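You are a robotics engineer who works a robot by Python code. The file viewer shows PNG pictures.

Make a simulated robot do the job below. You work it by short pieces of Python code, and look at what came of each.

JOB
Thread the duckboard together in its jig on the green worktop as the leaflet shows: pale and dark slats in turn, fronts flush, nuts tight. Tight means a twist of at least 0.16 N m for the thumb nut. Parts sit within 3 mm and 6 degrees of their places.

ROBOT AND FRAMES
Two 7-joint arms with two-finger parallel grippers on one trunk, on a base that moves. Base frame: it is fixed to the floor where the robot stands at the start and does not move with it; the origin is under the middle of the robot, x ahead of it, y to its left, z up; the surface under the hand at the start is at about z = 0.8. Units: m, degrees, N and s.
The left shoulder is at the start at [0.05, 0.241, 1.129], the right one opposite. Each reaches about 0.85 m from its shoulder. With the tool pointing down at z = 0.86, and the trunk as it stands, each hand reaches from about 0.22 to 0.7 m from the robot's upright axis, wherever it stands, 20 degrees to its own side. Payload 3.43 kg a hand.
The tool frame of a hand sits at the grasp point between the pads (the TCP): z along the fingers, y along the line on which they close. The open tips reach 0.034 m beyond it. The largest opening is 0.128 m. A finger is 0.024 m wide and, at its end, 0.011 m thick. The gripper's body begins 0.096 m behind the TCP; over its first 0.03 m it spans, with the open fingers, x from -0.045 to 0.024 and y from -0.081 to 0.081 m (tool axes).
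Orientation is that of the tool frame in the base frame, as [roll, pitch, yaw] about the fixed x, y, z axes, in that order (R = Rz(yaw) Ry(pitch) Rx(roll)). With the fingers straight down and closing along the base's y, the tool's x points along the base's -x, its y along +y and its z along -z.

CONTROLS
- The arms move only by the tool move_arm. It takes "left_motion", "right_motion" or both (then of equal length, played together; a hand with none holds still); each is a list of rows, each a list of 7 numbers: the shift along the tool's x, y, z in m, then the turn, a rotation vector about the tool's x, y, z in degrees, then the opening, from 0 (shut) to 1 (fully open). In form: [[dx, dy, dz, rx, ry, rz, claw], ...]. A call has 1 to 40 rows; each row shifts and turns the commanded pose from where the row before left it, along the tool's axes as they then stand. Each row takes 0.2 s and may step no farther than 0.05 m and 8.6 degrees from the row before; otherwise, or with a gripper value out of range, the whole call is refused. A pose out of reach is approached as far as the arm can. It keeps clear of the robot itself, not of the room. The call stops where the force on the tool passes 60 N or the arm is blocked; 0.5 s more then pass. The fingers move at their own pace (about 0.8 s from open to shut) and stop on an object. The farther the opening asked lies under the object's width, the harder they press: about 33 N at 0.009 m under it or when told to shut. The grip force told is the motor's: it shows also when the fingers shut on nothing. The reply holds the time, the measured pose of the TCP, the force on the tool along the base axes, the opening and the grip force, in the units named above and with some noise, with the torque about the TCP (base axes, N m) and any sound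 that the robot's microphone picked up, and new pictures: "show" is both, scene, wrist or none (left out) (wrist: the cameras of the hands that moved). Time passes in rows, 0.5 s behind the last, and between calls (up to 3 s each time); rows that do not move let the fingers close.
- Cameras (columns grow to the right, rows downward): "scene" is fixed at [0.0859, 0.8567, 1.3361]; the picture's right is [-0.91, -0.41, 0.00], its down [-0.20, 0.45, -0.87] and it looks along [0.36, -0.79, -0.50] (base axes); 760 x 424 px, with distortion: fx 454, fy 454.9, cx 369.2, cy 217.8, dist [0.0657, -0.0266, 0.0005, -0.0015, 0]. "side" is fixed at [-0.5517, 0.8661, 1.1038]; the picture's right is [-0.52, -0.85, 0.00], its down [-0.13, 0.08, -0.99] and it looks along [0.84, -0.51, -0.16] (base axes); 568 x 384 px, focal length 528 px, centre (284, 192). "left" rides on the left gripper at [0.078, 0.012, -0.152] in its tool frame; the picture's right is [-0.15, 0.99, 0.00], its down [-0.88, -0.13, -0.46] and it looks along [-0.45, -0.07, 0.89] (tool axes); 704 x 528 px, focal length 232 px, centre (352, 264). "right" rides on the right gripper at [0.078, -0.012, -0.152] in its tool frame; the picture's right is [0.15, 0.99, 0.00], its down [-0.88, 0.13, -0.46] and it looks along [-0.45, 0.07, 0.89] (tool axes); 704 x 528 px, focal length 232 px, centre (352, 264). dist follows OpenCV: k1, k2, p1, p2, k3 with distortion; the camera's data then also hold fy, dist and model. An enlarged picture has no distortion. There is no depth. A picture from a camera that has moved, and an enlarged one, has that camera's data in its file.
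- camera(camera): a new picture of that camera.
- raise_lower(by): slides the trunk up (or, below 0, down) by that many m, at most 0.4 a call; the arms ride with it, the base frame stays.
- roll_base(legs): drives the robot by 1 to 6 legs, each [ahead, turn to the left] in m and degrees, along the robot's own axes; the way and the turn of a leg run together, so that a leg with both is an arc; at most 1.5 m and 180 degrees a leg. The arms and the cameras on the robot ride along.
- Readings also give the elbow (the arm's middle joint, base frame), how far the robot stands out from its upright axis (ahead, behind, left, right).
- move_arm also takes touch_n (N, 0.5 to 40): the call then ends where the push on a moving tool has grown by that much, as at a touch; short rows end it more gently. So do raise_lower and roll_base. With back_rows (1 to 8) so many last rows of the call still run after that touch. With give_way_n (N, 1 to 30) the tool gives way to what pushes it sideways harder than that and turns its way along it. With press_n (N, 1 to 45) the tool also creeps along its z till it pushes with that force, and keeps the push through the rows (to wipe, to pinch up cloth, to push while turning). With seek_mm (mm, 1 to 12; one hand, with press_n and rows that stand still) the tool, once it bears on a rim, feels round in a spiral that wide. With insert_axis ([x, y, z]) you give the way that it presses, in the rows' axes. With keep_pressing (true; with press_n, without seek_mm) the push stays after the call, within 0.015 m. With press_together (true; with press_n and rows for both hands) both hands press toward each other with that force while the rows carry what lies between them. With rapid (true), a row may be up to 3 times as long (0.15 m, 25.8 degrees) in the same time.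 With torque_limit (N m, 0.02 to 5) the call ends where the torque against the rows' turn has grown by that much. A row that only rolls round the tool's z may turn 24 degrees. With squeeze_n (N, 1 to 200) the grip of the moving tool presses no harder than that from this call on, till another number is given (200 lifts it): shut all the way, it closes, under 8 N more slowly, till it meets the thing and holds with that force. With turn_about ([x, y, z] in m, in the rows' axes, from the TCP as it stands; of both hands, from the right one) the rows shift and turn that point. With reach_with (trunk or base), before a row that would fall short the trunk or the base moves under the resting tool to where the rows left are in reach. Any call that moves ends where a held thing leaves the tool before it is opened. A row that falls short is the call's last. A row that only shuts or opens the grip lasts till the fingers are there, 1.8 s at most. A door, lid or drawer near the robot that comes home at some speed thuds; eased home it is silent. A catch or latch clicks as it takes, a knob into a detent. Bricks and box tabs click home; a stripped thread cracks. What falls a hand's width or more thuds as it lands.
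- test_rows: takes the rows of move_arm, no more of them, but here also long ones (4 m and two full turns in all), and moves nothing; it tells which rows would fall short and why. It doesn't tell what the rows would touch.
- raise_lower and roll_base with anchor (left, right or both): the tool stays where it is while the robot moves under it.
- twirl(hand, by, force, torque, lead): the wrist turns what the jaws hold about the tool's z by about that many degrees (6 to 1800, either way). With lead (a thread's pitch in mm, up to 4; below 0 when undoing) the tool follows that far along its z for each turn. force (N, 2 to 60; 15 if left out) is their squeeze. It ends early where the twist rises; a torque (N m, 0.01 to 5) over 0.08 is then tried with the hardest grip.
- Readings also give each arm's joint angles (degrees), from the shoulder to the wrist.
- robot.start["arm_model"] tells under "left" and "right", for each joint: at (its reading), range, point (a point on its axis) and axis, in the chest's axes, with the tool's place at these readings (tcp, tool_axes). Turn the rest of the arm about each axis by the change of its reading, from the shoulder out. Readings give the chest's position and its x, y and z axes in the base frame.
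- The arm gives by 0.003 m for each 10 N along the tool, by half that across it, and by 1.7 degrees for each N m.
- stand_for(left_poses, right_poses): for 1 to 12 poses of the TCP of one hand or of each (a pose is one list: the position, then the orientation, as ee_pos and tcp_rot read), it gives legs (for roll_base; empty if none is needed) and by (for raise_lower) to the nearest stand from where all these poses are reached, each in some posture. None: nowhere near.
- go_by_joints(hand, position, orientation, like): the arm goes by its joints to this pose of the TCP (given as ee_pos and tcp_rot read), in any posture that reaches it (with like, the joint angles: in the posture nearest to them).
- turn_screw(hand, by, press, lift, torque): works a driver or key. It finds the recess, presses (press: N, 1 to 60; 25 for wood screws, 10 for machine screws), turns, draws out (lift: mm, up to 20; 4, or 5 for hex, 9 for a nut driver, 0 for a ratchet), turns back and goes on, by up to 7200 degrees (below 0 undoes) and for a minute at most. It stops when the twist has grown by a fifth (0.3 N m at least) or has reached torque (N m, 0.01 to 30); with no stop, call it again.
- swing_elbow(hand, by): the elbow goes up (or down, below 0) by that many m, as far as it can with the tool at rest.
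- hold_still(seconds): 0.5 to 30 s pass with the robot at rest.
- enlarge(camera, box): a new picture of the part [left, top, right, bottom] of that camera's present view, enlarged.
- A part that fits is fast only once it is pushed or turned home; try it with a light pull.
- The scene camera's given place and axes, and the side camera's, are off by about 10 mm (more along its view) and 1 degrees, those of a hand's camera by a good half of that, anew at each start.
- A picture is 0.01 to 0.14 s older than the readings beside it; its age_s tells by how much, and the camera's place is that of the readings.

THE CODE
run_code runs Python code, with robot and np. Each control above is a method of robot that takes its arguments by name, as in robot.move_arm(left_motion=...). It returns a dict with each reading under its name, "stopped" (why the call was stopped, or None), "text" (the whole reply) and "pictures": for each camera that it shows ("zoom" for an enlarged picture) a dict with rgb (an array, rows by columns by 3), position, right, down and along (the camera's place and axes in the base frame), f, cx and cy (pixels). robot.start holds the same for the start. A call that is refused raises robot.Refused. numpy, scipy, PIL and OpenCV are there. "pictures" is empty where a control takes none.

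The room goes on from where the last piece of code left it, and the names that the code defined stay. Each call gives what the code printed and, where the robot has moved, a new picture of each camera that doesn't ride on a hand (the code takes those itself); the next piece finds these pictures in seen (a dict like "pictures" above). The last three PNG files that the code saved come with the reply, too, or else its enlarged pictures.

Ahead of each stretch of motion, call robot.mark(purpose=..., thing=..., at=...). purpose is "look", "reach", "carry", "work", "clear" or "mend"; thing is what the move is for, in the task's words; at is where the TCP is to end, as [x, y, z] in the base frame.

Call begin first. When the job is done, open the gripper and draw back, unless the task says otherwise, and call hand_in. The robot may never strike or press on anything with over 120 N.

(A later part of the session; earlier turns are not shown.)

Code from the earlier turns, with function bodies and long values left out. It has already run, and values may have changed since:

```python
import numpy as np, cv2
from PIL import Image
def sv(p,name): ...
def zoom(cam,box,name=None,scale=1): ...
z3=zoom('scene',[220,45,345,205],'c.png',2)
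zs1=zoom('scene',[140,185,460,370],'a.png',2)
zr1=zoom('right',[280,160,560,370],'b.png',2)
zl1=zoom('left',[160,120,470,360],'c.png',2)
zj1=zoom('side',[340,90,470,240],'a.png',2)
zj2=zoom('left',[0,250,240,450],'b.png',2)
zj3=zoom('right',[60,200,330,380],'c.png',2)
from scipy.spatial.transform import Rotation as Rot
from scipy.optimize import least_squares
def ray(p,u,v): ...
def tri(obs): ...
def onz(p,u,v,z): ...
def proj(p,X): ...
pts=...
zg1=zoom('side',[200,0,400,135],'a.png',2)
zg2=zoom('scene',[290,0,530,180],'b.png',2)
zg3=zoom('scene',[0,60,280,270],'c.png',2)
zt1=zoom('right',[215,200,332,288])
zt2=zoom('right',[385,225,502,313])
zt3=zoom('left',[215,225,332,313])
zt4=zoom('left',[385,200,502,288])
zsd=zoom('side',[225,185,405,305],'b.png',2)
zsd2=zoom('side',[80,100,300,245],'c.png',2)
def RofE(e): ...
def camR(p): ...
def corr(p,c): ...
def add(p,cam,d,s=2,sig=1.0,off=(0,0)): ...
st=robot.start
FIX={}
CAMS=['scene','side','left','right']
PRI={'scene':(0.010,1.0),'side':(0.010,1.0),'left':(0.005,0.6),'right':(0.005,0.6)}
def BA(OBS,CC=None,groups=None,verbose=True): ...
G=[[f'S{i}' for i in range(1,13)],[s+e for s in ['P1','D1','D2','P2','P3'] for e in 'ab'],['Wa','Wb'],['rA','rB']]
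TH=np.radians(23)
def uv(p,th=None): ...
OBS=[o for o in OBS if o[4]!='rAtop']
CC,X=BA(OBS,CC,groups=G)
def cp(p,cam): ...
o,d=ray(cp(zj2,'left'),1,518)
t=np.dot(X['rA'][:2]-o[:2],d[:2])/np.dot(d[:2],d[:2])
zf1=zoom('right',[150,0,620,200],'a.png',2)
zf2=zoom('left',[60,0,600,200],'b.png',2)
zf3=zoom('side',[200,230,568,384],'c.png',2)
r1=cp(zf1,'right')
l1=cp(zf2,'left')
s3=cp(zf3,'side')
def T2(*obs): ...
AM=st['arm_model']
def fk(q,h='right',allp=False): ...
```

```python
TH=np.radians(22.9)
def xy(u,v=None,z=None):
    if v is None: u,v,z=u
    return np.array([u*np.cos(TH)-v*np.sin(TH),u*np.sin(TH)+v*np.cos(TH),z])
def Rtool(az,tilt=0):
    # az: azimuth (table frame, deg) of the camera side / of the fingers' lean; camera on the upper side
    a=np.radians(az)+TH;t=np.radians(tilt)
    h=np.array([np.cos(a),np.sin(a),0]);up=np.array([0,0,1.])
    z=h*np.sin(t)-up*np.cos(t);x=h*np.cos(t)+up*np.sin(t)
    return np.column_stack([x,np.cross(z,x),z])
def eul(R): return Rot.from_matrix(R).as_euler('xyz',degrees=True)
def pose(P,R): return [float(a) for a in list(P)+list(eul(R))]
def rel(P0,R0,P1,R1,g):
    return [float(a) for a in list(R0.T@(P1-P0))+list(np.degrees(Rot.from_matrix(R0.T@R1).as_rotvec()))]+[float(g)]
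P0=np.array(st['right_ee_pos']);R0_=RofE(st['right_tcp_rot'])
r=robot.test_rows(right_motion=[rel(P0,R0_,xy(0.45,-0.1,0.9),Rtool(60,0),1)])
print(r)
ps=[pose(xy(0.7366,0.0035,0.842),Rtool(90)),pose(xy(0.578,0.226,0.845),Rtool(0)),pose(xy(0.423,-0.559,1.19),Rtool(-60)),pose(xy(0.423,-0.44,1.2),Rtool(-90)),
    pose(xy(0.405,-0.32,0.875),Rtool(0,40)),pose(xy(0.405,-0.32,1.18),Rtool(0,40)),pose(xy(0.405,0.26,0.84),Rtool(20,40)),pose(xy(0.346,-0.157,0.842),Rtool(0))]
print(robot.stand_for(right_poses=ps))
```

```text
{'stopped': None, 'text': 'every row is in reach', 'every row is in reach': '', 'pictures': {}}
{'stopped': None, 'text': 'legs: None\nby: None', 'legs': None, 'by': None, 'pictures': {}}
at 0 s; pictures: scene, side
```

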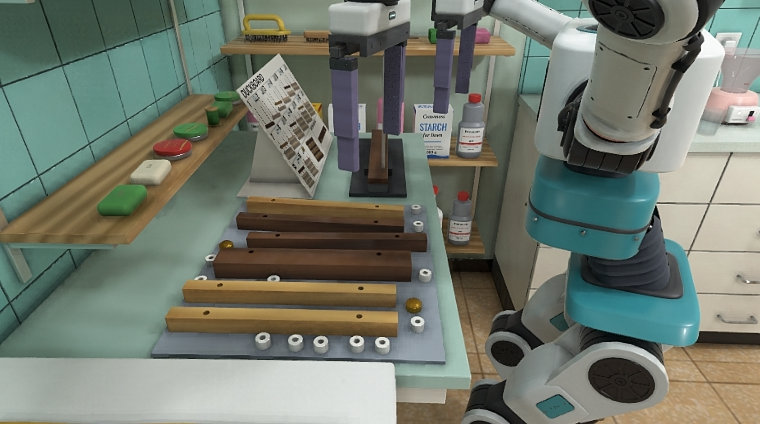

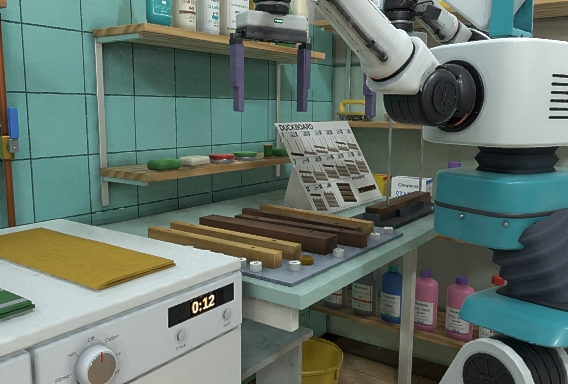

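```python
RNG=np.array(AM['right']['range'])
SH=np.array([0.05,-0.2412,0]);E0=np.array([0.02,0,-0.31]);F0=np.array([-0.02,0,-0.30]);T0=np.diag([-1,1,-1.])
def Ry(a): c,s=np.cos(a),np.sin(a);return np.array([[c,0,s],[0,1,0],[-s,0,c]])
def Rz(a): c,s=np.cos(a),np.sin(a);return np.array([[c,-s,0],[s,c,0],[0,0,1]])
q4s=np.radians(np.linspace(8,150,500));ds=np.array([np.linalg.norm(E0+Ry(-a)@F0) for a in q4s])
def ikall(P,R,sw):
    # chest frame; sw array deg: 0 = elbow level-out (right), + = up
    W=P-0.236*R[:,2]-SH;d=np.linalg.norm(W)
    if d>ds[0] or d<ds[-1]: return None
    q4=np.interp(d,ds[::-1],q4s[::-1]);w=E0+Ry(-q4)@F0;w/=np.linalg.norm(w)
    e=E0-w*(E0@w);e/=np.linalg.norm(e);A=np.column_stack([w,e,np.cross(w,e)])
    n=W/d;o=np.cross(n,[0,0,1.]);o/=np.linalg.norm(o);upv=np.cross(o,n)
    s=np.radians(sw);ee=np.outer(np.cos(s),o)+np.outer(np.sin(s),upv)
    B=np.stack([np.tile(n,(len(s),1)),ee,np.cross(n,ee)],-1);R3=B@A.T
    a=-Rot.from_matrix(R3).as_euler('YXZ',degrees=True)
    Rw=np.transpose(R3@Ry(-q4),(0,2,1))@R@T0.T
    b=-Rot.from_matrix(Rw).as_euler('ZYZ',degrees=True)
    wrap=lambda x:(x+180)%360-180
    b2=np.column_stack([wrap(b[:,0]+180),-b[:,1],wrap(b[:,2]+180)])
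    a[:,0]=np.where(a[:,0]<-100,a[:,0]+360,a[:,0])
    q=np.column_stack([a,np.full(len(s),np.degrees(q4)),b2])
    return q,R3@E0+SH,W+SH
Pc=P0-np.array(st['chest position'])
print(ikall(Pc,R0_,np.array([0,2,5.]))[0])
def segd(a,b,c,d,n=12):
    t=np.linspace(0,1,n)[:,None];A=a+(b-a)*t;v=d-c
    s=np.clip((A-c)@v/(v@v),0,1)[:,None];return np.linalg.norm(A-(c+s*v),axis=1).min()
RODS=[xy(0.423,-0.32,0),xy(0.423,-0.56,0)]
def boxd(p):
    q=np.abs(p-np.array([0.0,0,-0.1]))-np.array([0.10,0.13,0.2]);return np.linalg.norm(np.maximum(q,0),axis=-1)-0.045
SW=np.arange(-40,91,10.)
def evalpose(P,R,stand):
    ub,vb,hd,zc=stand;C=xy(ub,vb,zc);Rb=Rz(np.radians(hd)+TH)
    r=ikall(Rb.T@(P-C),Rb.T@R,SW)
    if r is None: return None
    q,E,W=r;out=[]
    m=np.minimum(q-RNG[:,0],RNG[:,1]-q).min(1)
    for i in range(len(SW)):
        e=Rb@E[i]+C;w=Rb@W+C;s=Rb@SH+C
        dr=min(min(segd(s,e,k+[0,0,0.85],k+[0,0,1.135]),segd(e,w,k+[0,0,0.85],k+[0,0,1.135])) for k in RODS)
        db=boxd(E[i]+np.linspace(0,1,8)[:,None]*(W-E[i])).min()
        out.append((m[i],dr,db))
    return q,np.array(out)
def tipP(u,v,z,R,dz=0.024): return xy(u,v,z)-R[:,2]*dz
def mk(u,v,z,az,t): R=Rtool(az,t);return tipP(u,v,z,R),R
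TASK={'S4':mk(.366,.219,.814,45,40),'S5':mk(.421,.266,.814,20,40),'S9':mk(.603,.261,.814,20,40),'S11':mk(.7455,.121,.814,0,35),'S12':mk(.75,.055,.814,0,25),
'S10':mk(.617,.119,.814,90,0),'S1':mk(.346,-.157,.814,0,0),'S3':mk(.344,.092,.814,0,0),'N1':mk(.368,.172,.814,0,0),'N2':mk(.7366,.0035,.814,90,0),
'P3':mk(.578,.226,.82,0,0),'P2':mk(.579,.157,.82,0,0),'D1':mk(.556,-.07,.82,0,0),'P1':mk(.555,-.14,.82,0,0),
'Atop':mk(.423,-.32,1.16,0,40),'Alow':mk(.423,-.32,.854,0,40),'Btop':mk(.423,-.56,1.16,-25,40),'Blow':mk(.423,-.56,.854,-25,40),
'An':mk(.423,-.32,1.16,-30,0),'Bn':mk(.423,-.56,1.16,-50,0),'Ltop':mk(.423,-.44,1.17,-90,0),'Llow':mk(.423,-.44,.876,-90,0)}
def show(stand,T=TASK):
    ub,vb,hd,zc=stand;print('stand',stand,'shoulder',uv(xy(ub,vb,zc)+Rz(np.radians(hd)+TH)@SH))
    for k,(P,R) in T.items():
        r=evalpose(P,R,stand)
        if r is None: print(f'{k:5s} out');continue
        q,o=r
        print(f'{k:5s}',''.join('J' if a<3 else 'R' if b<0.085 else 'B' if c<0.05 else '.' for a,b,c in o),np.round(q[6]).astype(int))
show((0.0,0.0,35,1.2));show((0.02,0.1,25,1.2));show((0.0,0.13,20,1.2))
```

```text
[[111.3329  -0.8447 -66.8362  91.4467 -66.5297 110.6207 -78.9623]
 [112.6358  -0.306  -68.2418  91.4467 -65.3713 109.2932 -79.5926]
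 [114.6139   0.4412 -70.3723  91.4467 -63.6214 107.325  -80.5815]]
stand (0.0, 0.0, 35, 1.2) shoulder [ 0.1793 -0.1689  1.2   ]
S4    JJJJ.....JJJJJ [  87   13 -128  121 -154   76  122]
S5    JJJ.......JJJJ [  86    2 -122   98 -135   80  128]
S9    JJ........JJJJ [  84   17 -117   79 -136   61  102]
S11   J........JJJJJ [  83   30 -113   65 -124   57   90]
S12   .........JJJJJ [  85   39 -112   66 -109   56   74]
S10   .........JJJJJ [  88   31 -113   64  -80   68  -24]
S1    JJJJJJJJJJJJJJ [ 227   85   92  148 -125   66   95]
S3    .........JJJJJ [  95   31 -122  121 -102   63  127]
N1    ..........JJJJ [  93   21 -118  103  -93   64  118]
N2    ..........JJJJ [  82   33 -108   33  -74   73  -57]
P3    ..........JJJJ [  87   12 -112   48  -77   71   69]
P2    ..........JJJJ [  90   27 -114   67  -81   68   74]
D1    RRRRRRR.JJJJJJ [ 100   67 -125  104  -92   64   71]
P1    RRRRRRRJJJJJJJ [ 110   78 -136  107  -94   64   63]
Atop  JJJJJJJJJJJJJJ [241  -5 126 143 -45  47   2]
Alow  JJJJJJJJJJJJJJ [ -91   20   46  145 -162   33   51]
Btop  JJJJJJJJJJJJJJ [240   7 106 113 -61  48   5]
Blow  ...JJJJJJJJJJJ [ -92   20   60  114 -128   25   37]
An    JJJJJJJJJJJJJJ [227  34 143 115 -48  95  52]
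Bn    JJJJJJJJJJJJJJ [228  37 119  74 -59  99  28]
Ltop  JJJJJJJJJJJJJJ [228  31 129  98 -53  97  88]
Llow  J..JJJJJJJJJJJ [256  44  80 113 -88  68 101]
stand (0.02, 0.1, 25, 1.2) shoulder [ 0.1673 -0.0975  1.2   ]
S4    JJJJJJJJJJJJJJ [  87   15 -134  132 -165   79  122]
S5    JJJ.......JJJJ [  87    3 -125  113 -142   83  132]
S9    JJ.......JJJJJ [  86   20 -120   92 -142   61  104]
S11   J........JJJJJ [  84   32 -115   74 -127   55   89]
S12   .........JJJJJ [  86   40 -113   71 -110   53   69]
S10   .........JJJJJ [  90   33 -114   73  -83   67  -26]
S1    JJJJJJJJJJJJJJ [ 255   74   66  144 -120   65   69]
S3    .........JJJJJ [  96   36 -125  131 -109   63  124]
N1    ..........JJJJ [  95   23 -120  116  -99   63  118]
N2    ..........JJJJ [  83   32 -109   37  -75   72  -62]
P3    ..........JJJJ [  89   17 -113   65  -80   68   72]
P2    .........JJJJJ [  91   29 -115   78  -84   67   73]
D1    .RRRRRR.JJJJJJ [ 100   68 -125  104  -92   64   61]
P1    .RRRRRRJJJJJJJ [ 108   78 -134  104  -92   64   50]
Atop  JJJJJJJJJJJJJJ [240   9 120 131 -45  48 -11]
Alow  ...JJJJJJJJJJJ [ -93   29   55  133 -134   24   27]
Btop  JJJJJJJJJJJJJJ [238  24 108  97 -57  50  -6]
Blow  ...JJJJJJJJJJJ [ -91   36   63   98 -100   22   10]
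An    JJJJJJJJJJJJJJ [222  40 142 105 -52  95  38]
Bn    JJJJJJJJJJJJJJ [214  55 132  49 -63 103  13]
Ltop  JJJJJJJJJJJJJJ [221  43 133  82 -57  99  76]
Llow  J..JJJJJJJJJJ. [254  56  83  98 -84  69  87]
stand (0.0, 0.13, 20, 1.2) shoulder [ 0.1295 -0.0796  1.2   ]
S4    JJJJJJJJJJJJJJ [  87   21 -133  132 -168   72  114]
S5    JJJ.......JJJJ [  87    6 -126  113 -145   80  127]
S9    JJ.......JJJJJ [  85   19 -119   89 -142   56   99]
S11   .........JJJJJ [  83   26 -114   65 -123   50   80]
S12   .........JJJJJ [  85   33 -112   60 -104   51   58]
S10   ..........JJJJ [  88   27 -113   63  -80   68  -35]
S1    .....JJJJJJJJJ [ 243   79   82  137 -113   64   61]
S3    .........JJJJJ [  96   38 -125  128 -107   63  113]
N1    ..........JJJJ [  94   24 -120  113  -98   63  110]
N2    out
P3    ..........JJJJ [  88   12 -113   57  -78   69   63]
P2    ..........JJJJ [  90   24 -114   70  -82   68   64]
D1    ...RRR..JJJJJJ [  96   61 -120   95  -89   65   52]
P1    ..RRRRR.JJJJJJ [  99   70 -123   94  -89   65   42]
Atop  JJJJJJJJJJJJJJ [237  22 124 126 -51  47  -6]
Alow  ...JJJJJJJJJJJ [ -93   42   58  127 -131   24   29]
Btop  JJJJJJJJJJJJJJ [234  36 113  89 -59  51  -5]
Blow  ...JJJJJJJJJJJ [-90  48  63  90 -96  23   8]
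An    JJJJJJJJJJJJJJ [212  49 151  96 -55  96  36]
Bn    JJJJJJJJJJJJ.. [182  65 162  25 -66 107   4]
Ltop  JJJJJJJJJJJJJJ [209  52 145  71 -59 100  74]
Llow  ....JJJJJJJJ.. [250  68  89  87 -81  70  83]
at 0 s; pictures: none, as the robot has not moved
```

```python
_ik0=ikall
def ikall(P,R,sw):
    r=_ik0(P,R,sw)
    if r is None: return None
    q,E,W=r;wrap=lambda x:(x+180)%360-180
    q2=q.copy();q2[:,0]=wrap(q[:,0]+180);q2[:,1]=180-q[:,1];q2[:,2]=wrap(q[:,2]+180)
    mg=lambda q:np.minimum(q-RNG[:,0],RNG[:,1]-q)[:,:3].min(1)
    q=np.where((mg(q2)>mg(q))[:,None],q2,q)
    return q,E,W
for s in [(0.02,0.1,25,1.2),(0.05,0.13,10,1.2),(0.05,0.10,0,1.2),(0.0,0.05,0,1.2),(0.0,0.0,0,1.2)]: show(s)
```

```text
stand (0.02, 0.1, 25, 1.2) shoulder [ 0.1673 -0.0975  1.2   ]
S4    JJJJJJJJJJJJJJ [  87   15 -134  132 -165   79  122]
S5    JJJ.......JJJJ [  87    3 -125  113 -142   83  132]
S9    JJ.......JJJJJ [  86   20 -120   92 -142   61  104]
S11   J........JJJJJ [  84   32 -115   74 -127   55   89]
S12   .........JJJJJ [  86   40 -113   71 -110   53   69]
S10   .........JJJJJ [  90   33 -114   73  -83   67  -26]
S1    JJJJJJJJJJJJJJ [  75  106 -114  144 -120   65   69]
S3    .........JJJJJ [  96   36 -125  131 -109   63  124]
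N1    ..........JJJJ [  95   23 -120  116  -99   63  118]
N2    ..........JJJJ [  83   32 -109   37  -75   72  -62]
P3    ..........JJJJ [  89   17 -113   65  -80   68   72]
P2    .........JJJJJ [  91   29 -115   78  -84   67   73]
D1    .RRRRRR....JJJ [ 100   68 -125  104  -92   64   61]
P1    .RRRRRRR....JJ [ 108   78 -134  104  -92   64   50]
Atop  .JJJJJJJJJJJJJ [ 60 171 -60 131 -45  48 -11]
Alow  ...JJJJJJ..... [  87  151 -125  133 -134   24   27]
Btop  ...JJJJJJJJJJJ [ 58 156 -72  97 -57  50  -6]
Blow  ...JJJJ....... [  89  144 -117   98 -100   22   10]
An    JJJJ...JJJJJJJ [ 42 140 -38 105 -52  95  38]
Bn    JJJJ.......... [ 34 125 -48  49 -63 103  13]
Ltop  JJJJ....JJJJJJ [ 41 137 -47  82 -57  99  76]
Llow  J............. [ 74 124 -97  98 -84  69  87]
stand (0.05, 0.13, 10, 1.2) shoulder [ 0.1411 -0.0989  1.2   ]
S4    JJJJJJJJJJJJJJ [  87    5 -133  130 -165   74  117]
S5    JJJ......JJJJJ [  87   -9 -125  111 -143   80  128]
S9    JJ........JJJJ [  85    5 -120   87 -141   58  100]
S11   J.........JJJJ [  84   14 -115   66 -124   52   83]
S12   ..........JJJJ [  86   21 -114   62 -106   52   63]
S10   ..........JJJJ [  88   15 -114   64  -80   68  -32]
S1    ............JJ [ -37   96    1  140 -116   64   68]
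S3    ..........JJJJ [  95   23 -123  128 -106   63  117]
N1    ...........JJJ [  94   10 -118  112  -97   63  112]
N2    out
P3    ..........JJJJ [  88   -1 -113   56  -78   70   65]
P2    ..........JJJJ [  90   12 -114   71  -82   68   67]
D1    ..RRRRR..JJJJJ [  95   50 -119   97  -90   65   56]
P1    .RRRRRRRJ.JJJJ [  96   60 -121   97  -90   65   47]
Atop  .....JJJJJJJJJ [ 56 153 -49 130 -50  47  -4]
Alow  ...J....J....J [  86  130 -123  131 -138   25   35]
Btop  ........JJJJJJ [ 51 140 -60  95 -60  50  -2]
Blow  .............. [  89  125 -117   96 -104   23   15]
An    JJJJ.....JJJJJ [ 24 128 -15 101 -54  96  39]
Bn    JJJJ.......... [  1 118 -12  42 -64 104  12]
Ltop  JJJJ......JJJJ [ 21 126 -22  78 -58  99  77]
Llow  .............. [ 58 106 -79  94 -83  70  87]
stand (0.05, 0.1, 0, 1.2) shoulder [ 0.1    -0.1412  1.2   ]
S4    JJJJJ....JJJJJ [  88   -5 -128  120 -159   66  110]
S5    JJJ...JJJJJJJJ [  86  -20 -123   98 -140   74  119]
S9    J........JJJJJ [  83  -13 -119   70 -134   52   90]
S11   ..........JJJJ [  80   -9 -116   40 -112   48   68]
S12   ..........JJJJ [  82   -4 -114   35  -95   51   47]
S10   ..........JJJJ [  84  -10 -114   36  -75   72  -45]
S1    .......J..JJJJ [ 100   62 -132  134 -111   63   75]
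S3    ...........JJJ [  94    8 -119  115  -99   63  108]
N1    ..........JJJJ [  93   -5 -116   98  -91   64  103]
N2    out
P3    out
P2    ..........JJJJ [  86  -11 -114   46  -76   71   55]
D1    ..RRRR...JJJJJ [  92   30 -116   85  -86   66   54]
P1    .RRRRRRR.JJJJJ [  93   39 -116   87  -86   66   46]
Atop  ........JJJJJJ [ 46 136 -30 132 -61  48  16]
Alow  .......JJJ...J [  83  107 -120  133 -154   33   59]
Btop  .........JJJJJ [ 41 130 -43 101 -68  50  11]
Blow  .........J.J.. [  87  110 -116  102 -123   26   39]
An    JJJJ.....JJJJJ [ -5 124  19  98 -54  96  47]
Bn    JJJJ.......... [-21 121  15  48 -63 103  21]
Ltop  JJJJ......JJJ. [ -4 124   8  79 -58  99  85]
Llow  J............J [-26  99   6  94 -83  70  95]
stand (0.0, 0.05, 0, 1.2) shoulder [ 0.05   -0.1912  1.2   ]
S4    JJ.......JJJJJ [  87   -8 -124  106 -151   57  100]
S5    JJ...JJJJJJJJJ [  84  -25 -122   81 -135   66  108]
S9    JJJJJJJJJJJJJJ [  77  -26 -120   38 -119   43   70]
S11   out
S12   out
S10   out
S1    ........JJJJJJ [  97   48 -125  124 -103   63   77]
S3    ...........JJJ [  93    1 -116   99  -91   64   98]
N1    .........JJJJJ [  90  -13 -115   78  -84   66   90]
N2    out
P3    out
P2    out
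D1    ..........JJJJ [  89   17 -113   66  -80   68   47]
P1    .RRRRRRR..JJJJ [  90   26 -114   70  -82   68   42]
Atop  .........JJJJJ [ 29 125  -9 131 -74  53  36]
Alow  .......JJJJJJJ [  -2   92  -35  132 -160   42   77]
Btop  .........JJJJJ [ 32 125 -30 105 -76  52  27]
Blow  .........JJ.J. [  83  101 -112  106 -136   32   59]
An    JJJJ.....JJJJJ [-24 128  39  92 -56  97  55]
Bn    JJJJ.......JJ. [-30 124  27  50 -62 102  30]
Ltop  JJJJ......JJJJ [-19 125  26  76 -58  99  93]
Llow  ............JJ [ 120   74 -139   92  -82   70  103]
stand (0.0, 0.0, 0, 1.2) shoulder [ 0.05   -0.2412  1.2   ]
S4    JJ.....JJJJJJJ [  86  -16 -123   96 -146   55   98]
S5    JJJJJJJJJJJJJJ [  82  -34 -122   66 -131   63  103]
S9    out
S11   out
S12   out
S10   out
S1    .........JJJJJ [  96   38 -123  122 -102   63   85]
S3    ..........JJJJ [  92   -8 -115   89  -88   65   96]
N1    J....JJJJJJJJJ [  89  -23 -115   65  -81   68   86]
N2    out
P3    out
P2    out
D1    ...RRR....JJJJ [  89    9 -113   60  -79   69   50]
P1    RRRRRRRR..JJJJ [  90   20 -114   68  -81   68   46]
Atop  J........JJJJJ [ 18 121   8 135 -79  58  50]
Alow  .....JJJJJJJJJ [ 102   80 -140  136 -165   52   88]
Btop  .........JJJJJ [ 32 126 -26 113 -81  54  37]
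Blow  .........JJJJJ [  79  100 -109  115 -146   39   72]
An    JJJJ.....JJJJJ [-30 130  48  95 -55  96  63]
Bn    JJJJ......JJJJ [-23 124  23  64 -61 100  41]
Ltop  JJJJ.....JJJJJ [-20 126  30  84 -57  99 102]
Llow  J..........JJJ [ 118   71 -137   99  -84   69  113]
at 0 s; pictures: none, as the robot has not moved
```

```python
TASK={'S3':mk(.344,.092,.814,80,40),'S4':mk(.366,.219,.814,80,40),'S5':mk(.421,.266,.814,60,40),'S6':mk(.46,.264,.814,45,40),'S9':mk(.603,.261,.814,30,30),'S11':mk(.7455,.121,.814,0,30),'S12':mk(.75,.055,.814,0,25),
'S10':mk(.617,.119,.814,-90,20),'S1':mk(.346,-.157,.814,0,0),'S2':mk(.345,-.082,.814,0,0),'N1':mk(.368,.172,.814,0,0),
'P3':mk(.578,.226,.82,0,0),'P2':mk(.579,.157,.82,0,0),'D2':mk(.513,-.005,.82,0,0),'D1':mk(.556,-.07,.82,0,0),'P1':mk(.555,-.14,.82,0,0),
'Atop':mk(.423,-.32,1.16,-20,40),'Alow':mk(.423,-.32,.854,-20,40),'Btop':mk(.423,-.56,1.16,-35,40),'Blow':mk(.423,-.56,.854,-35,40),'B20':mk(.423,-.56,1.16,-55,22),
'An':mk(.423,-.32,1.16,-30,0),'Ltop':mk(.423,-.44,1.16,-90,0),'Llow':mk(.423,-.44,.876,-90,0)}
def standfor(su,sv,hd,z):
    o=Rz(np.radians(hd))@SH;return (round(su-o[0],3),round(sv-o[1],3),hd,z)
for hd in (-15,0,15): show(standfor(0.11,-0.01,hd,1.21),TASK)
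```

```text
stand (np.float64(0.124), np.float64(0.236), -15, 1.21) shoulder [ 0.1099 -0.0099  1.21  ]
S3    ........JJJJJJ [  81   59 -129  131 -107   22  -28]
S4    .......JJJJJJJ [  86   25 -132  127 -152   24   41]
S5    .....JJJJJJJJJ [  86    9 -130  123 -166   40   80]
S6    JJ..JJJJJJJJJJ [  86    4 -129  120 -165   50   94]
S9    ..........JJJJ [  87   -3 -119   88 -124   45   68]
S11   ..........JJJJ [  84   -2 -116   59 -112   47   63]
S12   ..........JJJJ [  84    4 -115   56 -100   47   48]
S10   ........JJJJJJ [  84  -16 -116   49  -91   83  142]
S1    .......J...JJJ [ 102   73 -134  127 -108   62   42]
S2    .......JJ.JJJJ [  97   60 -131  133 -112   63   62]
N1    ...........JJJ [  93    3 -120  119 -103   62  103]
P3    .........JJJJJ [  88  -13 -115   63  -81   68   60]
P2    ..........JJJJ [  89   -1 -115   73  -83   66   58]
D2    .........JJJJJ [  93   29 -118  100  -92   64   55]
D1    .........JJJJJ [  91   32 -116   87  -88   65   39]
P1    .........JJJJJ [  91   39 -116   84  -86   65   28]
Atop  .........JJJJJ [ 33 126 -23 122 -73  49  24]
Alow  ........JJJ..J [  81   97 -115  121 -149   33   63]
Btop  .............. [  5 116 -11  75 -65  52   2]
Blow  .......J...... [ 37  86 -64  74 -95  24  13]
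B20   ............J. [-32 121  26  50 -71  78  18]
An    JJJJ......JJJJ [-23 125  30  82 -59  97  24]
Ltop  JJJJ.......JJJ [-39 127  37  49 -63 102  60]
Llow  ........J....J [  99   68 -120   65  -77   73   68]
stand (np.float64(0.06), np.float64(0.231), 0, 1.21) shoulder [ 0.11   -0.0102  1.21  ]
S3    .......JJJJJJJ [  74   74 -121  131 -107   22  -28]
S4    .......JJJJJJJ [  85   40 -130  127 -152   24   41]
S5    .....JJJJJJJJJ [  86   24 -129  123 -166   40   80]
S6    JJ..JJJJJJJJJJ [  86   19 -128  120 -165   50   94]
S9    ..........JJJJ [  87   12 -118   88 -124   45   68]
S11   ..........JJJJ [  83   13 -115   59 -112   47   64]
S12   ..........JJJJ [  84   19 -113   56 -100   47   48]
S10   ..........JJJJ [  84   -1 -114   49  -91   83  142]
S1    ............JJ [ -31   94   -1  127 -108   62   42]
S2    ...........JJJ [ 104   75 -138  133 -112   63   62]
N1    ..........JJJJ [  93   18 -121  119 -103   62  104]
P3    ..........JJJJ [  88    2 -114   63  -81   68   60]
P2    ..........JJJJ [  89   14 -114   73  -83   66   58]
D2    .........JJJJJ [  93   44 -119  100  -92   64   55]
D1    .........JJJJJ [  92   47 -117   87  -88   65   39]
P1    .........JJJJJ [  91   54 -116   84  -86   65   28]
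Atop  ........JJJJJJ [ 46 136 -41 122 -73  49  24]
Alow  ........JJJ..J [  87  112 -121  121 -149   33   63]
Btop  .............. [ 32 120 -41  75 -65  52   2]
Blow  .............. [ 104  103 -130   74  -95   24   13]
B20   .............. [ -5 116  -4  50 -71  78  18]
An    JJJJ......JJJ. [  0 122   3  82 -59  97  24]
Ltop  JJJJ.......... [-19 119  12  49 -63 101  60]
Llow  .............. [ 119   83 -140   65  -77   73   68]
stand (np.float64(-0.001), np.float64(0.21), 15, 1.21) shoulder [ 0.1097 -0.01    1.21  ]
S3    .......JJ...JJ [   7   86  -53  131 -107   22  -28]
S4    .......JJJJJJJ [  83   55 -128  127 -152   24   41]
S5    .....JJJJJJJJJ [  85   39 -128  123 -166   40   80]
S6    JJ..JJJJJJJJJJ [  86   34 -127  120 -164   50   94]
S9    .........JJJJJ [  87   27 -118   88 -124   45   68]
S11   ..........JJJJ [  83   28 -113   59 -112   47   63]
S12   .........JJJJJ [  83   34 -111   56 -100   47   48]
S10   ..........JJJJ [  84   14 -113   49  -91   83  142]
S1    .............J [  74  103 -107  127 -108   62   42]
S2    ............JJ [   3   94  -38  133 -112   63   62]
N1    .........JJJJJ [  94   33 -122  119 -103   62  103]
P3    ..........JJJJ [  88   17 -114   63  -80   68   60]
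P2    .........JJJJJ [  89   29 -114   73  -83   66   58]
D2    ........J.JJJJ [  95   59 -121  100  -92   64   55]
D1    ........JJ.JJJ [  92   62 -118   87  -87   65   39]
P1    ........J...JJ [  92   69 -117   84  -86   65   28]
Atop  ......JJJJJJJJ [ 54 147 -53 122 -73  49  24]
Alow  ........JJJ..J [  88  127 -122  121 -149   33   63]
Btop  .............. [ 48 130 -61  75 -65  52   2]
Blow  .............. [  97  118 -122   74  -95   24   13]
B20   .............. [ 23 119 -36  50 -71  78  18]
An    JJJJ......JJJJ [ 23 125 -24  82 -59  97  24]
Ltop  JJJJ.......... [  9 118 -19  49 -63 102  60]
Llow  .............. [ 68  99 -89  65 -77  73  68]
at 0 s; pictures: none, as the robot has not moved
```

```python
def emul(stand,seq):
    ub,vb,hd,zc=stand;C=xy(ub,vb,zc);Rb=Rz(np.radians(hd)+TH);C0=np.array(st['chest position'])
    P,R=P0,R0_;rows=[]
    for P1,R1 in seq:
        P1=Rb.T@(P1-C)+C0;R1=Rb.T@R1
        rows.append(rel(P,R,P1,R1,0.3));P,R=P1,R1
    try: return robot.test_rows(right_motion=rows)['text']
    except Exception as e: return str(e)
seq1=[mk(.344,.092,.95,100,40),mk(.344,.092,.814,80,40),mk(.36,.05,.95,70,40),mk(.42,-.2,1.17,0,40),mk(.423,-.32,1.16,-20,40),mk(.423,-.32,.854,-20,40),mk(.38,-.28,.95,-20,40),mk(.366,.219,.9,80,40),mk(.366,.219,.814,80,40),mk(.40,-.15,1.17,10,40),mk(.423,-.56,1.16,-35,40),mk(.423,-.56,.854,-35,40),mk(.38,-.52,1.17,-35,40)]
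seq2=[mk(.5,.1,1.0,90,0),mk(.578,.226,.82,0,0),mk(.55,.1,1.0,-10,0),mk(.48,-.15,1.17,-50,0),mk(.423,-.44,1.17,-90,0),mk(.423,-.44,.876,-90,0),mk(.423,-.44,1.17,-90,0),mk(.42,-.15,1.15,-10,20),mk(.421,.266,.9,70,40),mk(.421,.266,.814,70,40),mk(.42,-.2,1.17,0,40),mk(.423,-.32,1.16,-20,40)]
for hd in (-20,-10,0,12):
    s=standfor(0.11,-0.01,hd,1.21);print(s);print(' 1',emul(s,seq1));print(' 2',emul(s,seq2))
```

```text
(np.float64(0.146), np.float64(0.234), -20, 1.21)
 1 right hand would fall short: row 3, 4, 8, 9, 10, 11 (row 3: joint 4 at its end (1 is at the shoulder); short by 0.012 m and 1.0 degrees; another posture of the arm reaches the last pose; with reach_with the robot looks for a place from which the rows are in reach)
 2 right hand would fall short: row 9, 11, 12 (row 9: joint 4 at its end (1 is at the shoulder); short by 0.309 m and 53.0 degrees; another posture of the arm reaches the last pose; with reach_with the robot looks for a place from which the rows are in reach)
(np.float64(0.103), np.float64(0.236), -10, 1.21)
 1 right hand would fall short: row 3, 4, 8, 9, 10, 11 (row 3: joint 4 at its end (1 is at the shoulder); short by 0.013 m and 1.0 degrees; another posture of the arm reaches the last pose; with reach_with the robot looks for a place from which the rows are in reach)
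 2 right hand would fall short: row 9, 11, 12 (row 9: joint 4 at its end (1 is at the shoulder); short by 0.308 m and 53.0 degrees; another posture of the arm reaches the last pose; with reach_with the robot looks for a place from which the rows are in reach)
(np.float64(0.06), np.float64(0.231), 0, 1.21)
 1 right hand would fall short: row 3, 4, 8, 9, 10, 11 (row 3: joint 4 at its end (1 is at the shoulder); short by 0.019 m and 1.0 degrees; another posture of the arm reaches the last pose; with reach_with the robot looks for a place from which the rows are in reach)
 2 right hand would fall short: row 9, 11, 12 (row 9: joint 4 at its end (1 is at the shoulder); short by 0.309 m and 53.0 degrees; another posture of the arm reaches the last pose; with reach_with the robot looks for a place from which the rows are in reach)
(np.float64(0.011), np.float64(0.216), 12, 1.21)
 1 right hand would fall short: row 3, 4, 8, 9, 10, 11 (row 3: joint 4 at its end (1 is at the shoulder); short by 0.012 m and 1.0 degrees; another posture of the arm reaches the last pose; with reach_with the robot looks for a place from which the rows are in reach)
 2 right hand would fall short: row 5, 6, 7, 8, 9, 11, 12 (row 5: joint 1, 6 at its end (1 is at the shoulder); short by 0.216 m and 30.0 degrees; another posture of the arm reaches the last pose; with reach_with the robot looks for a place from which the rows are in reach)
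at 0 s; pictures: scene, side
```

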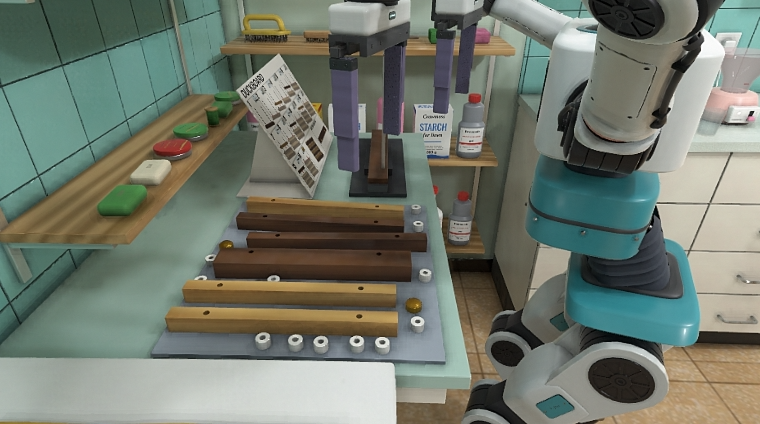

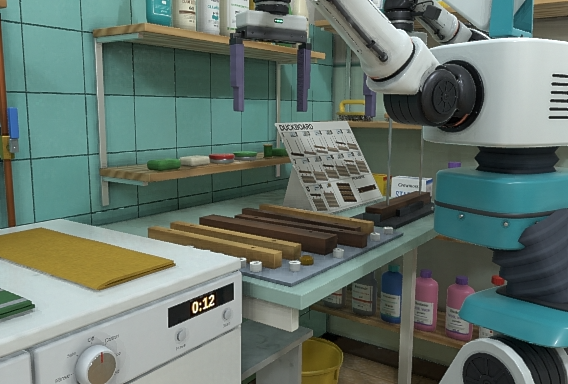

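```python
FULL={'scene':(760,424),'side':(568,384),'left':(704,528),'right':(704,528)}
def zoomat(cam,Xw,mag=6):
    p=robot.camera(camera=cam)['pictures'][cam]
    q=dict(p)
    u,v=proj(cp(p,cam),np.asarray(Xw))
    if cam=='scene':
        x=(u-p['cx'])/p['f'];y=(v-p['cy'])/p['f'];r2=x*x+y*y;k=1+0.0657*r2-0.0266*r2*r2
        u=p['cx']+p['f']*x*k;v=p['cy']+p['f']*y*k
    W,H=FULL[cam];w=W/mag/2;h=H/mag/2
    u=np.clip(u,w,W-w);v=np.clip(v,h,H-h)
    return zoom(cam,[int(round(u-w)),int(round(v-h)),int(round(u+w)),int(round(v+h))])
def crop(p,cam,Xw,half=60,s=5):
    u,v=proj(cp(p,cam),np.asarray(Xw))
    M=np.array([[s,0,(half-u+0.5)*s-0.5],[0,s,(half-v+0.5)*s-0.5]])
    im=cv2.warpAffine(np.asarray(p['rgb']).astype(np.uint8),M,(2*half*s,2*half*s),flags=cv2.INTER_CUBIC)
    dep=(np.asarray(Xw)-p['position'])@p['along']
    print(cam,'mm/px',round(dep/p['f']/s*1000,4))
    return im
ims=[]
for cam,Xw in [('left',X['S4']),('left',X['P3a']),('left',X['N1']),('scene',X['S4']),('scene',X['N1']),('scene',X['rA']+[0,0,0.01])]:
    p=zoomat(cam,Xw);ims.append(crop(p,cam,Xw,60,4))
Image.fromarray(np.vstack([np.hstack(ims[:3]),np.hstack(ims[3:])])).save('a.png')
p=zoomat('left',X['rA']+[0,0,0.27]);sv(p,'b.png')
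print([robot.camera(camera='right')['pictures']['right']['position'] for i in range(3)])
print(robot.camera(camera='right').keys())
```

```text
left mm/px 0.0748
left mm/px 0.0785
left mm/px 0.0781
scene mm/px 0.066
scene mm/px 0.0702
scene mm/px 0.1081
[array([0.2224, 0.0454, 1.2774]), array([0.2224, 0.0454, 1.2774]), array([0.2224, 0.0454, 1.2774])]
dict_keys(['stopped', 'text', 'taken', 'pictures'])
at 0 s; pictures: a.png, b.png
```

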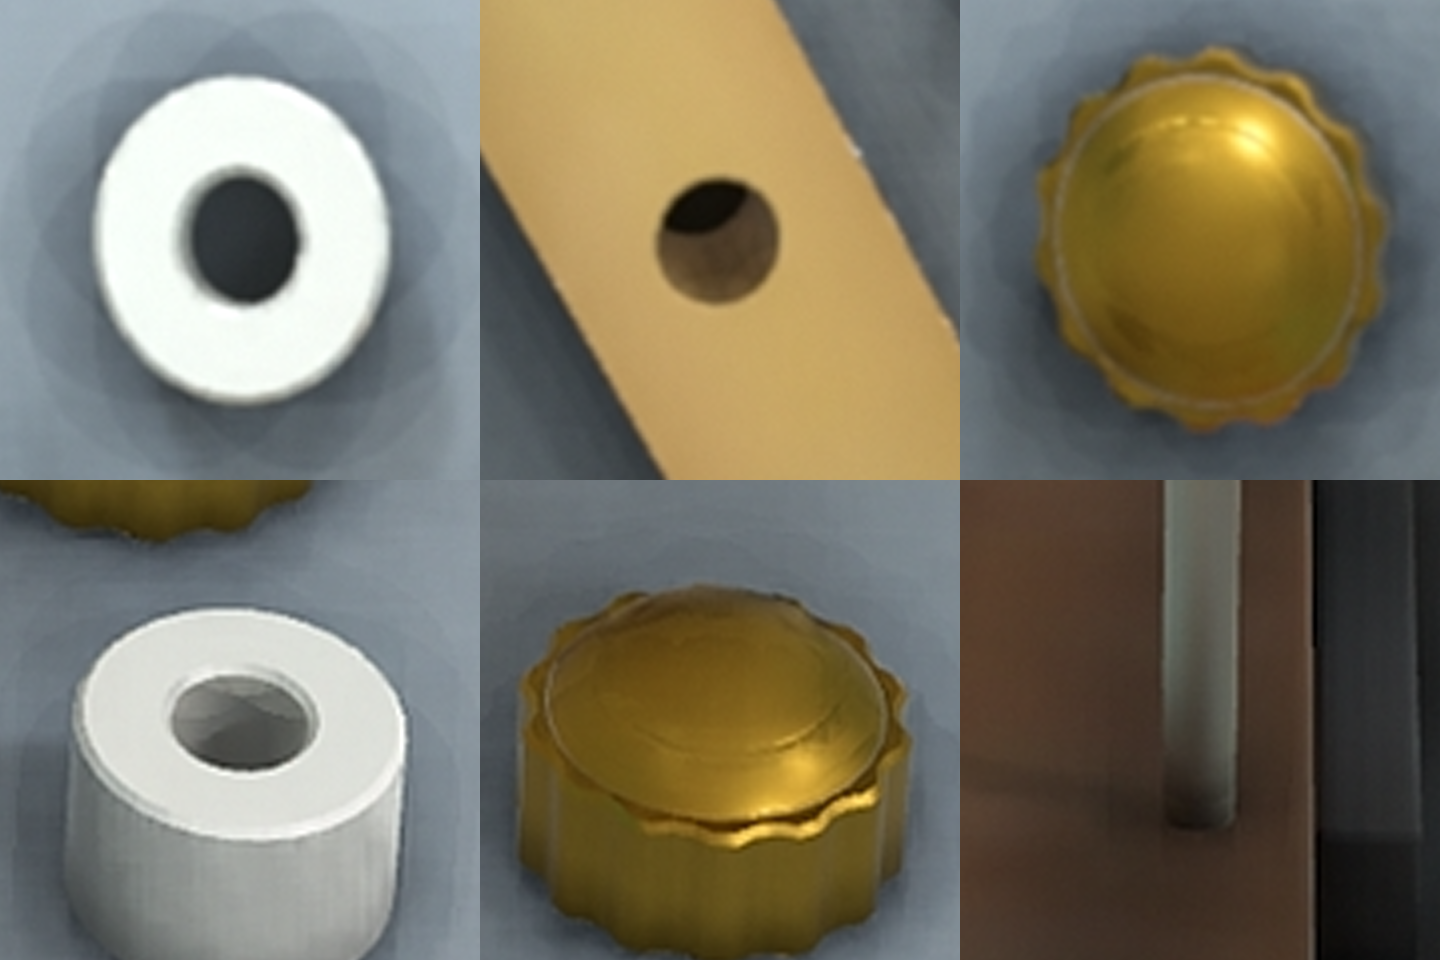

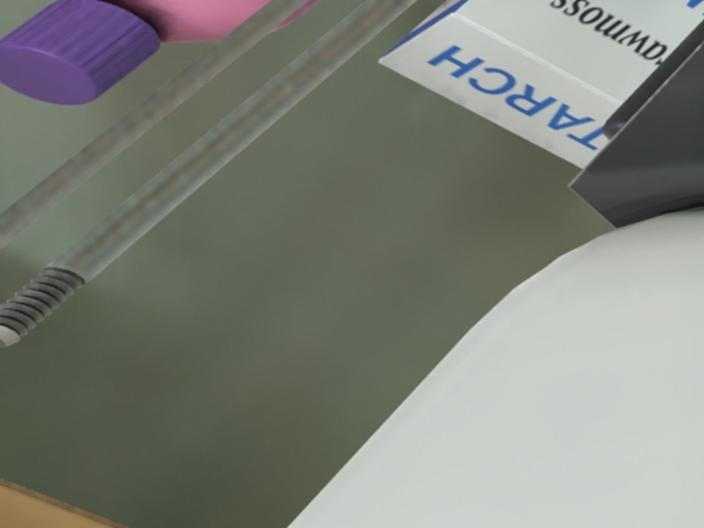

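```python
from scipy.optimize import minimize
def drive(legs,s=(0,0,-22.9),trace=None):
    u,v,h=s
    for a,t in legs:
        n=20
        for i in range(n):
            hm=np.radians(h+t/n/2);u+=a/n*np.cos(hm);v+=a/n*np.sin(hm);h+=t/n
            if trace is not None: trace.append((u,v,h))
    return np.array([u,v,h])
ST=standfor(0.10,-0.02,-5,1.208);print(ST)
def plan_drive(s,goal,n=2,w=0.25):
    best=[]
    rng=np.random.default_rng(0)
    for k in range(25):
        x0=rng.normal(size=2*n)*np.tile([0.2,0.6],n)
        L=lambda x:[(x[2*i],x[2*i+1]*57.3) for i in range(n)]
        r=minimize(lambda x:sum(np.hypot(x[2*i],w*x[2*i+1]) for i in range(n)),x0,constraints={'type':'eq','fun':lambda x:(drive(L(x),s)-goal)*[1,1,1/57.3]},method='SLSQP')
        if r.success: best.append((round(r.fun,3),np.round(L(r.x),3).tolist()))
    best.sort();out=[]
    for b in best:
        if not out or b[0]-out[-1][0]>0.003: out.append(b)
    return out[:3]
for n in (2,3): print(plan_drive((0,0,-22.9),np.array(ST[:3]),n))
```

```text
(np.float64(0.071), np.float64(0.225), -5, 1.208)
[(np.float64(1.504), [[-0.026, 171.572], [0.348, -153.672]]), (np.float64(1.633), [[-0.365, -168.334], [0.019, 186.234]]), (np.float64(4.889), [[-0.743, -534.981], [-0.366, 552.881]])]
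[(np.float64(0.921), [[-0.192, 54.745], [0.29, 29.506], [0.07, -66.351]]), (np.float64(0.959), [[-0.079, -68.668], [-0.291, 34.756], [0.228, 51.813]])]
at 0 s; pictures: none, as the robot has not moved
```

```python
robot.mark(purpose="reach",thing="spacer (stand at the worktop between the parts and the jig)",at=[float(a) for a in xy(0.375,0.256,1.205)])
r=robot.raise_lower(by=0.08);print(r['text'])
r=robot.roll_base(legs=[[-0.192,54.7],[0.29,29.5],[0.07,-66.3]]);print(r['text'])
LAST=r
b=r['robot x, y, heading'];print(uv([b[0],b[1],0]),b[2]-22.9)
```

```text
time: 1.5
left_ee_pos: [0.3262, 0.35, 1.2149]
left_tcp_rot: [180.0, 0.0, -179.9]
left_ft_force: [-0.4, -0.4, -0.1]
left_ft_torque: [-0.01, 0.03, 0.04]
left_opening: 0.1278
left_gripper_force: 0.1
left_joint angles: [2.4, 127.0, 22.4, 110.0, 133.4, -96.6, 29.6]
left_elbow: [0.0619, 0.4858, 1.4039]
right_ee_pos: [0.2989, 0.0563, 1.2048]
right_tcp_rot: [180.0, 0.0, 179.9]
right_ft_force: [0.5, 0.0, -0.1]
right_ft_torque: [-0.01, 0.0, -0.02]
right_opening: 0.1279
right_gripper_force: 0.1
right_joint angles: [111.8, -0.4, -67.4, 91.8, -65.9, 109.9, -79.0]
right_elbow: [0.3337, -0.2188, 1.3313]
trunk travel left (down, up): [-0.38, 0.021]
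robot x, y, heading: [-0.0003, 0.0009, 0.0]
stands out: [0.398, 0.28, 0.558, 0.298]
chest position: [-0.0001, 0.0, 1.2088]
chest axes: [[1.0, 0.0, -0.0003], [0.0, 1.0, -0.0001], [0.0003, 0.0001, 1.0]]
time: 8.9
left_ee_pos: [0.1752, 0.6775, 1.216]
left_tcp_rot: [179.9, 0.1, -161.2]
left_ft_force: [0.2, -0.2, 0.0]
left_ft_torque: [-0.02, -0.02, -0.01]
left_opening: 0.1278
left_gripper_force: 0.1
left_joint angles: [2.5, 127.0, 22.5, 110.0, 133.5, -96.8, 29.6]
left_elbow: [-0.1164, 0.719, 1.4007]
right_ee_pos: [0.2438, 0.3915, 1.2053]
right_tcp_rot: [179.9, -0.1, -161.1]
right_ft_force: [-1.1, -0.4, 0.3]
right_ft_torque: [0.0, 0.01, 0.0]
right_opening: 0.1279
right_gripper_force: 0.0
right_joint angles: [111.8, -0.5, -67.4, 91.8, -66.0, 110.0, -79.1]
right_elbow: [0.3689, 0.1402, 1.3285]
trunk travel left (down, up): [-0.38, 0.021]
robot x, y, heading: [-0.0185, 0.238, 18.8]
stands out: [0.397, 0.28, 0.559, 0.298]
chest position: [-0.0191, 0.2401, 1.2093]
chest axes: [[0.9463, 0.3234, 0.0003], [-0.3234, 0.9463, -0.0003], [-0.0003, 0.0002, 1.0]]
[0.0756 0.2264 0.    ] -4.099999999999998
at 9 s; pictures: scene, side
```

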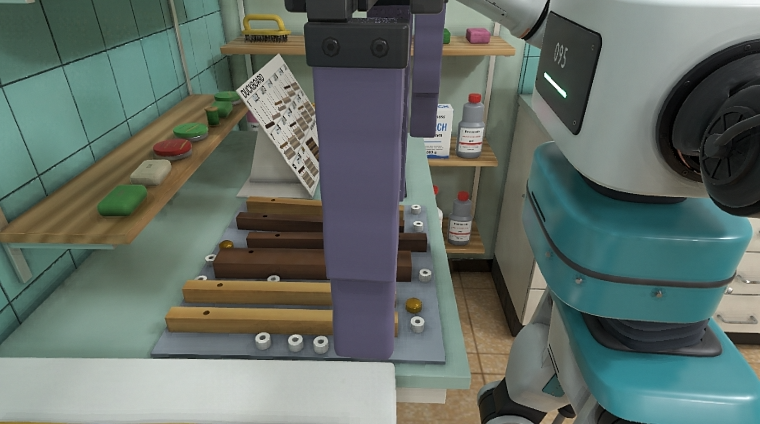

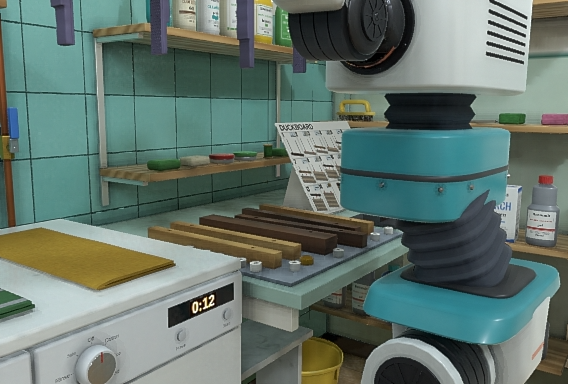

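```python
from scipy.ndimage import map_coordinates, gaussian_filter
def gray(p): return np.asarray(p['rgb']).astype(np.float32)@np.array([0.3,0.5,0.2],np.float32)
def samp(g,q,P):
    w=proj(q,P);return map_coordinates(g,[w[...,1]-0.5,w[...,0]-0.5],order=1,mode='nearest')
def rect(p,q,C,half=0.018,res=0.0001,color=False):
    t=np.arange(-half,half+1e-9,res);gx,gy=np.meshgrid(t,-t)
    P=np.stack([C[0]+gx,C[1]+gy,np.full_like(gx,C[2])],-1)
    if color: return np.stack([samp(np.asarray(p['rgb'])[...,i].astype(np.float32),q,P) for i in range(3)],-1)
    return samp(gray(p),q,P)
def fitring(g,q,C,r0,sign,w=0.0012,n=72,ang=None,fixr=False):
    a=np.linspace(0,2*np.pi,n,endpoint=False) if ang is None else ang
    C=np.array(C,float);r=r0
    for it in range(3):
        rr=r+np.arange(-w,w+1e-9,0.00005)
        P=C+np.stack([np.cos(a)[:,None]*rr,np.sin(a)[:,None]*rr,np.zeros((len(a),len(rr)))],-1)
        v=samp(g,q,P);d=sign*gaussian_filter(v,(0,2.5),order=(0,1),mode='nearest')
        k=d[:,3:-3].argmax(1)+3;s=d[np.arange(len(a)),k];e=P[np.arange(len(a)),k,:2]
        wt=np.clip(s/max(np.median(s),1e-3),0,1.0)
        f=least_squares(lambda x:wt*(np.linalg.norm(e*1000-x[:2],axis=1)-(r0*1000 if fixr else x[2])),np.r_[C[:2],r]*1000,loss='cauchy',f_scale=0.1)
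        C[:2]=f.x[:2]/1000;r=r0 if fixr else f.x[2]/1000
        if it==0: w*=0.7
    return C,r,float(np.mean((np.abs(f.fun)<0.2)&(wt>0.3))),float(np.median(s))
def detect(p,cam,name,C=None,search=0.007,q=None):
    q=q or cp(p,cam);C=np.array(X[name] if C is None else C,float);g=gaussian_filter(gray(p),0.7)
    sp=name[0]=='S';th=0.013 if sp else 0.0075;res=0.00025
    im=rect(p,q,C,search+th,res).astype(np.float32)
    t=np.arange(-th,th+1e-9,res);rr=np.hypot(*np.meshgrid(t,t))
    T=(((rr>0.0048)&(rr<0.0108)) if sp else (rr>0.0048)).astype(np.float32)
    m=cv2.matchTemplate(im,T,cv2.TM_CCOEFF_NORMED);_,sc,_,loc=cv2.minMaxLoc(m)
    C[0]+=loc[0]*res-search;C[1]-=loc[1]*res-search
    C1,r,ok,s=fitring(g,q,C,0.0048,+1)
    if sp:
        C2,r2,ok2,s2=fitring(g,q,C,0.0108,-1)
        return dict(C=(C1+C2)/2,Ci=C1,Co=C2,r=r,r2=r2,ok=min(ok,ok2),sc=sc,q=q,dd=np.linalg.norm(C1-C2))
    return dict(C=C1,r=r,ok=ok,sc=sc,q=q,dd=0)
def zoombox(cam,p,Xw,mag=6):
    u,v=proj(cp(p,cam),np.asarray(Xw));W,H=FULL[cam]
    if (np.asarray(Xw)-p['position'])@p['along']<0.02 or not(6<u<W-6 and 6<v<H-6): return None
    if cam=='scene':
        x=(u-p['cx'])/p['f'];y=(v-p['cy'])/p['f'];r2=x*x+y*y;k=1+0.0657*r2-0.0266*r2*r2
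        u=p['cx']+p['f']*x*k;v=p['cy']+p['f']*y*k
    w=W/mag/2;h=H/mag/2;u=np.clip(u,w,W-w);v=np.clip(v,h,H-h)
    return zoom(cam,[int(round(u-w)),int(round(v-h)),int(round(u+w)),int(round(v+h))])
VIEWS=[];GONE=set()
MARKS=[f'S{i}' for i in range(1,13)]+[s+e for s in ['P1','D1','D2','W','P2','P3'] for e in 'ab']
def survey(cam='right',names=None,save='a.png',keep=True):
    p0=robot.camera(camera=cam)['pictures'][cam];V=dict(cam=cam,p0=p0,obs=[]);tiles=[]
    for n in (names or MARKS):
        if n in GONE or n[:-1] in GONE and n[0]!='S': continue
        p=zoombox(cam,p0,X[n])
        if p is None: continue
        d=detect(p,cam,n);good=d['sc']>0.6 and d['ok']>0.6 and d['dd']<0.0007 and 0.0043<d['r']<0.0054
        if d['sc']>0.5:
            im=np.ascontiguousarray(rect(p,d['q'],d['C'],0.015,0.00015,True).astype(np.uint8))
            cv2.circle(im,(100,100),int(d['r']/0.00015),(0,255,0) if good else (255,0,0),1);cv2.putText(im,n,(2,14),0,0.5,(255,255,0),1);tiles.append(im)
        if good:
            u,v=proj(d['q'],d['C']);V['obs'].append((p,u,v,n))
            print(n,'d',np.round((d['C']-X[n])[:2]*1000,1),'r',round(d['r']*1000,2),round(d.get('r2',0)*1000,2),'ok',round(d['ok'],2),'dd',round(d['dd']*1000,2))
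    if tiles and save:
        while len(tiles)%7: tiles.append(np.zeros_like(tiles[0]))
        Image.fromarray(np.vstack([np.hstack(tiles[i:i+7]) for i in range(0,len(tiles),7)])).save(save)
    if keep: VIEWS.append(V)
    return V
V=survey('right');sv(V['p0'],'b.png')
V=survey('left',save='c.png')
```

```text
S1 d [-0.3  2.2] r 4.51 10.86 ok 0.9 dd 0.04
S2 d [-0.3  2. ] r 4.55 10.87 ok 0.85 dd 0.02
S3 d [0.1 1.5] r 4.61 10.84 ok 0.75 dd 0.05
S4 d [0.2 1.4] r 4.55 10.84 ok 0.86 dd 0.13
S5 d [0.4 1.4] r 4.67 10.87 ok 0.81 dd 0.12
S6 d [0.3 1.5] r 4.63 10.87 ok 0.89 dd 0.06
S7 d [0.5 1.2] r 4.6 10.94 ok 0.68 dd 0.15
S8 d [0.1 0.9] r 4.65 10.92 ok 0.88 dd 0.11
S9 d [0.  0.8] r 4.63 10.92 ok 0.76 dd 0.08
S10 d [0.2 1.1] r 4.61 10.93 ok 0.82 dd 0.07
S11 d [0.6 1.4] r 4.53 10.58 ok 0.68 dd 0.41
P1a d [-0.4  1.7] r 4.83 0 ok 1.0 dd 0
D1a d [-0.3  1.5] r 4.83 0 ok 1.0 dd 0
D2a d [-0.2  1.6] r 4.82 0 ok 1.0 dd 0
Wa d [-0.   1.3] r 4.77 0 ok 1.0 dd 0
Wb d [-0.4  0.8] r 4.78 0 ok 0.93 dd 0
P2a d [-0.   1.3] r 4.84 0 ok 1.0 dd 0
P2b d [-0.1  0.8] r 4.85 0 ok 0.97 dd 0
P3a d [0.2 1. ] r 4.85 0 ok 1.0 dd 0
P3b d [0.3 0.8] r 4.8 0 ok 0.96 dd 0
S1 d [-1.4  3.8] r 4.34 10.95 ok 0.83 dd 0.11
S2 d [-1.4  3.4] r 4.41 10.94 ok 0.82 dd 0.08
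S3 d [-1.   2.7] r 4.48 10.95 ok 0.83 dd 0.11
S4 d [-1.1  2.2] r 4.55 10.92 ok 0.92 dd 0.08
S5 d [-1.  2.] r 4.6 10.92 ok 0.85 dd 0.07
S6 d [-1.   2.1] r 4.52 10.95 ok 0.9 dd 0.05
S7 d [-1.   1.8] r 4.47 10.97 ok 0.9 dd 0.03
P1b d [-2.8  3.2] r 4.67 0 ok 0.92 dd 0
D1a d [-1.5  2.9] r 4.65 0 ok 0.71 dd 0
D1b d [-2.8  2.6] r 4.6 0 ok 0.89 dd 0
D2a d [-1.4  2.8] r 4.73 0 ok 1.0 dd 0
D2b d [-2.1  2.3] r 4.61 0 ok 0.93 dd 0
Wa d [-1.3  2.4] r 4.71 0 ok 0.99 dd 0
P2a d [-1.3  2.1] r 4.74 0 ok 1.0 dd 0
P3a d [-1.1  1.6] r 4.75 0 ok 1.0 dd 0
P3b d [-1.7  1.3] r 4.67 0 ok 0.9 dd 0
at 9 s; pictures: a.png, b.png, c.png
```

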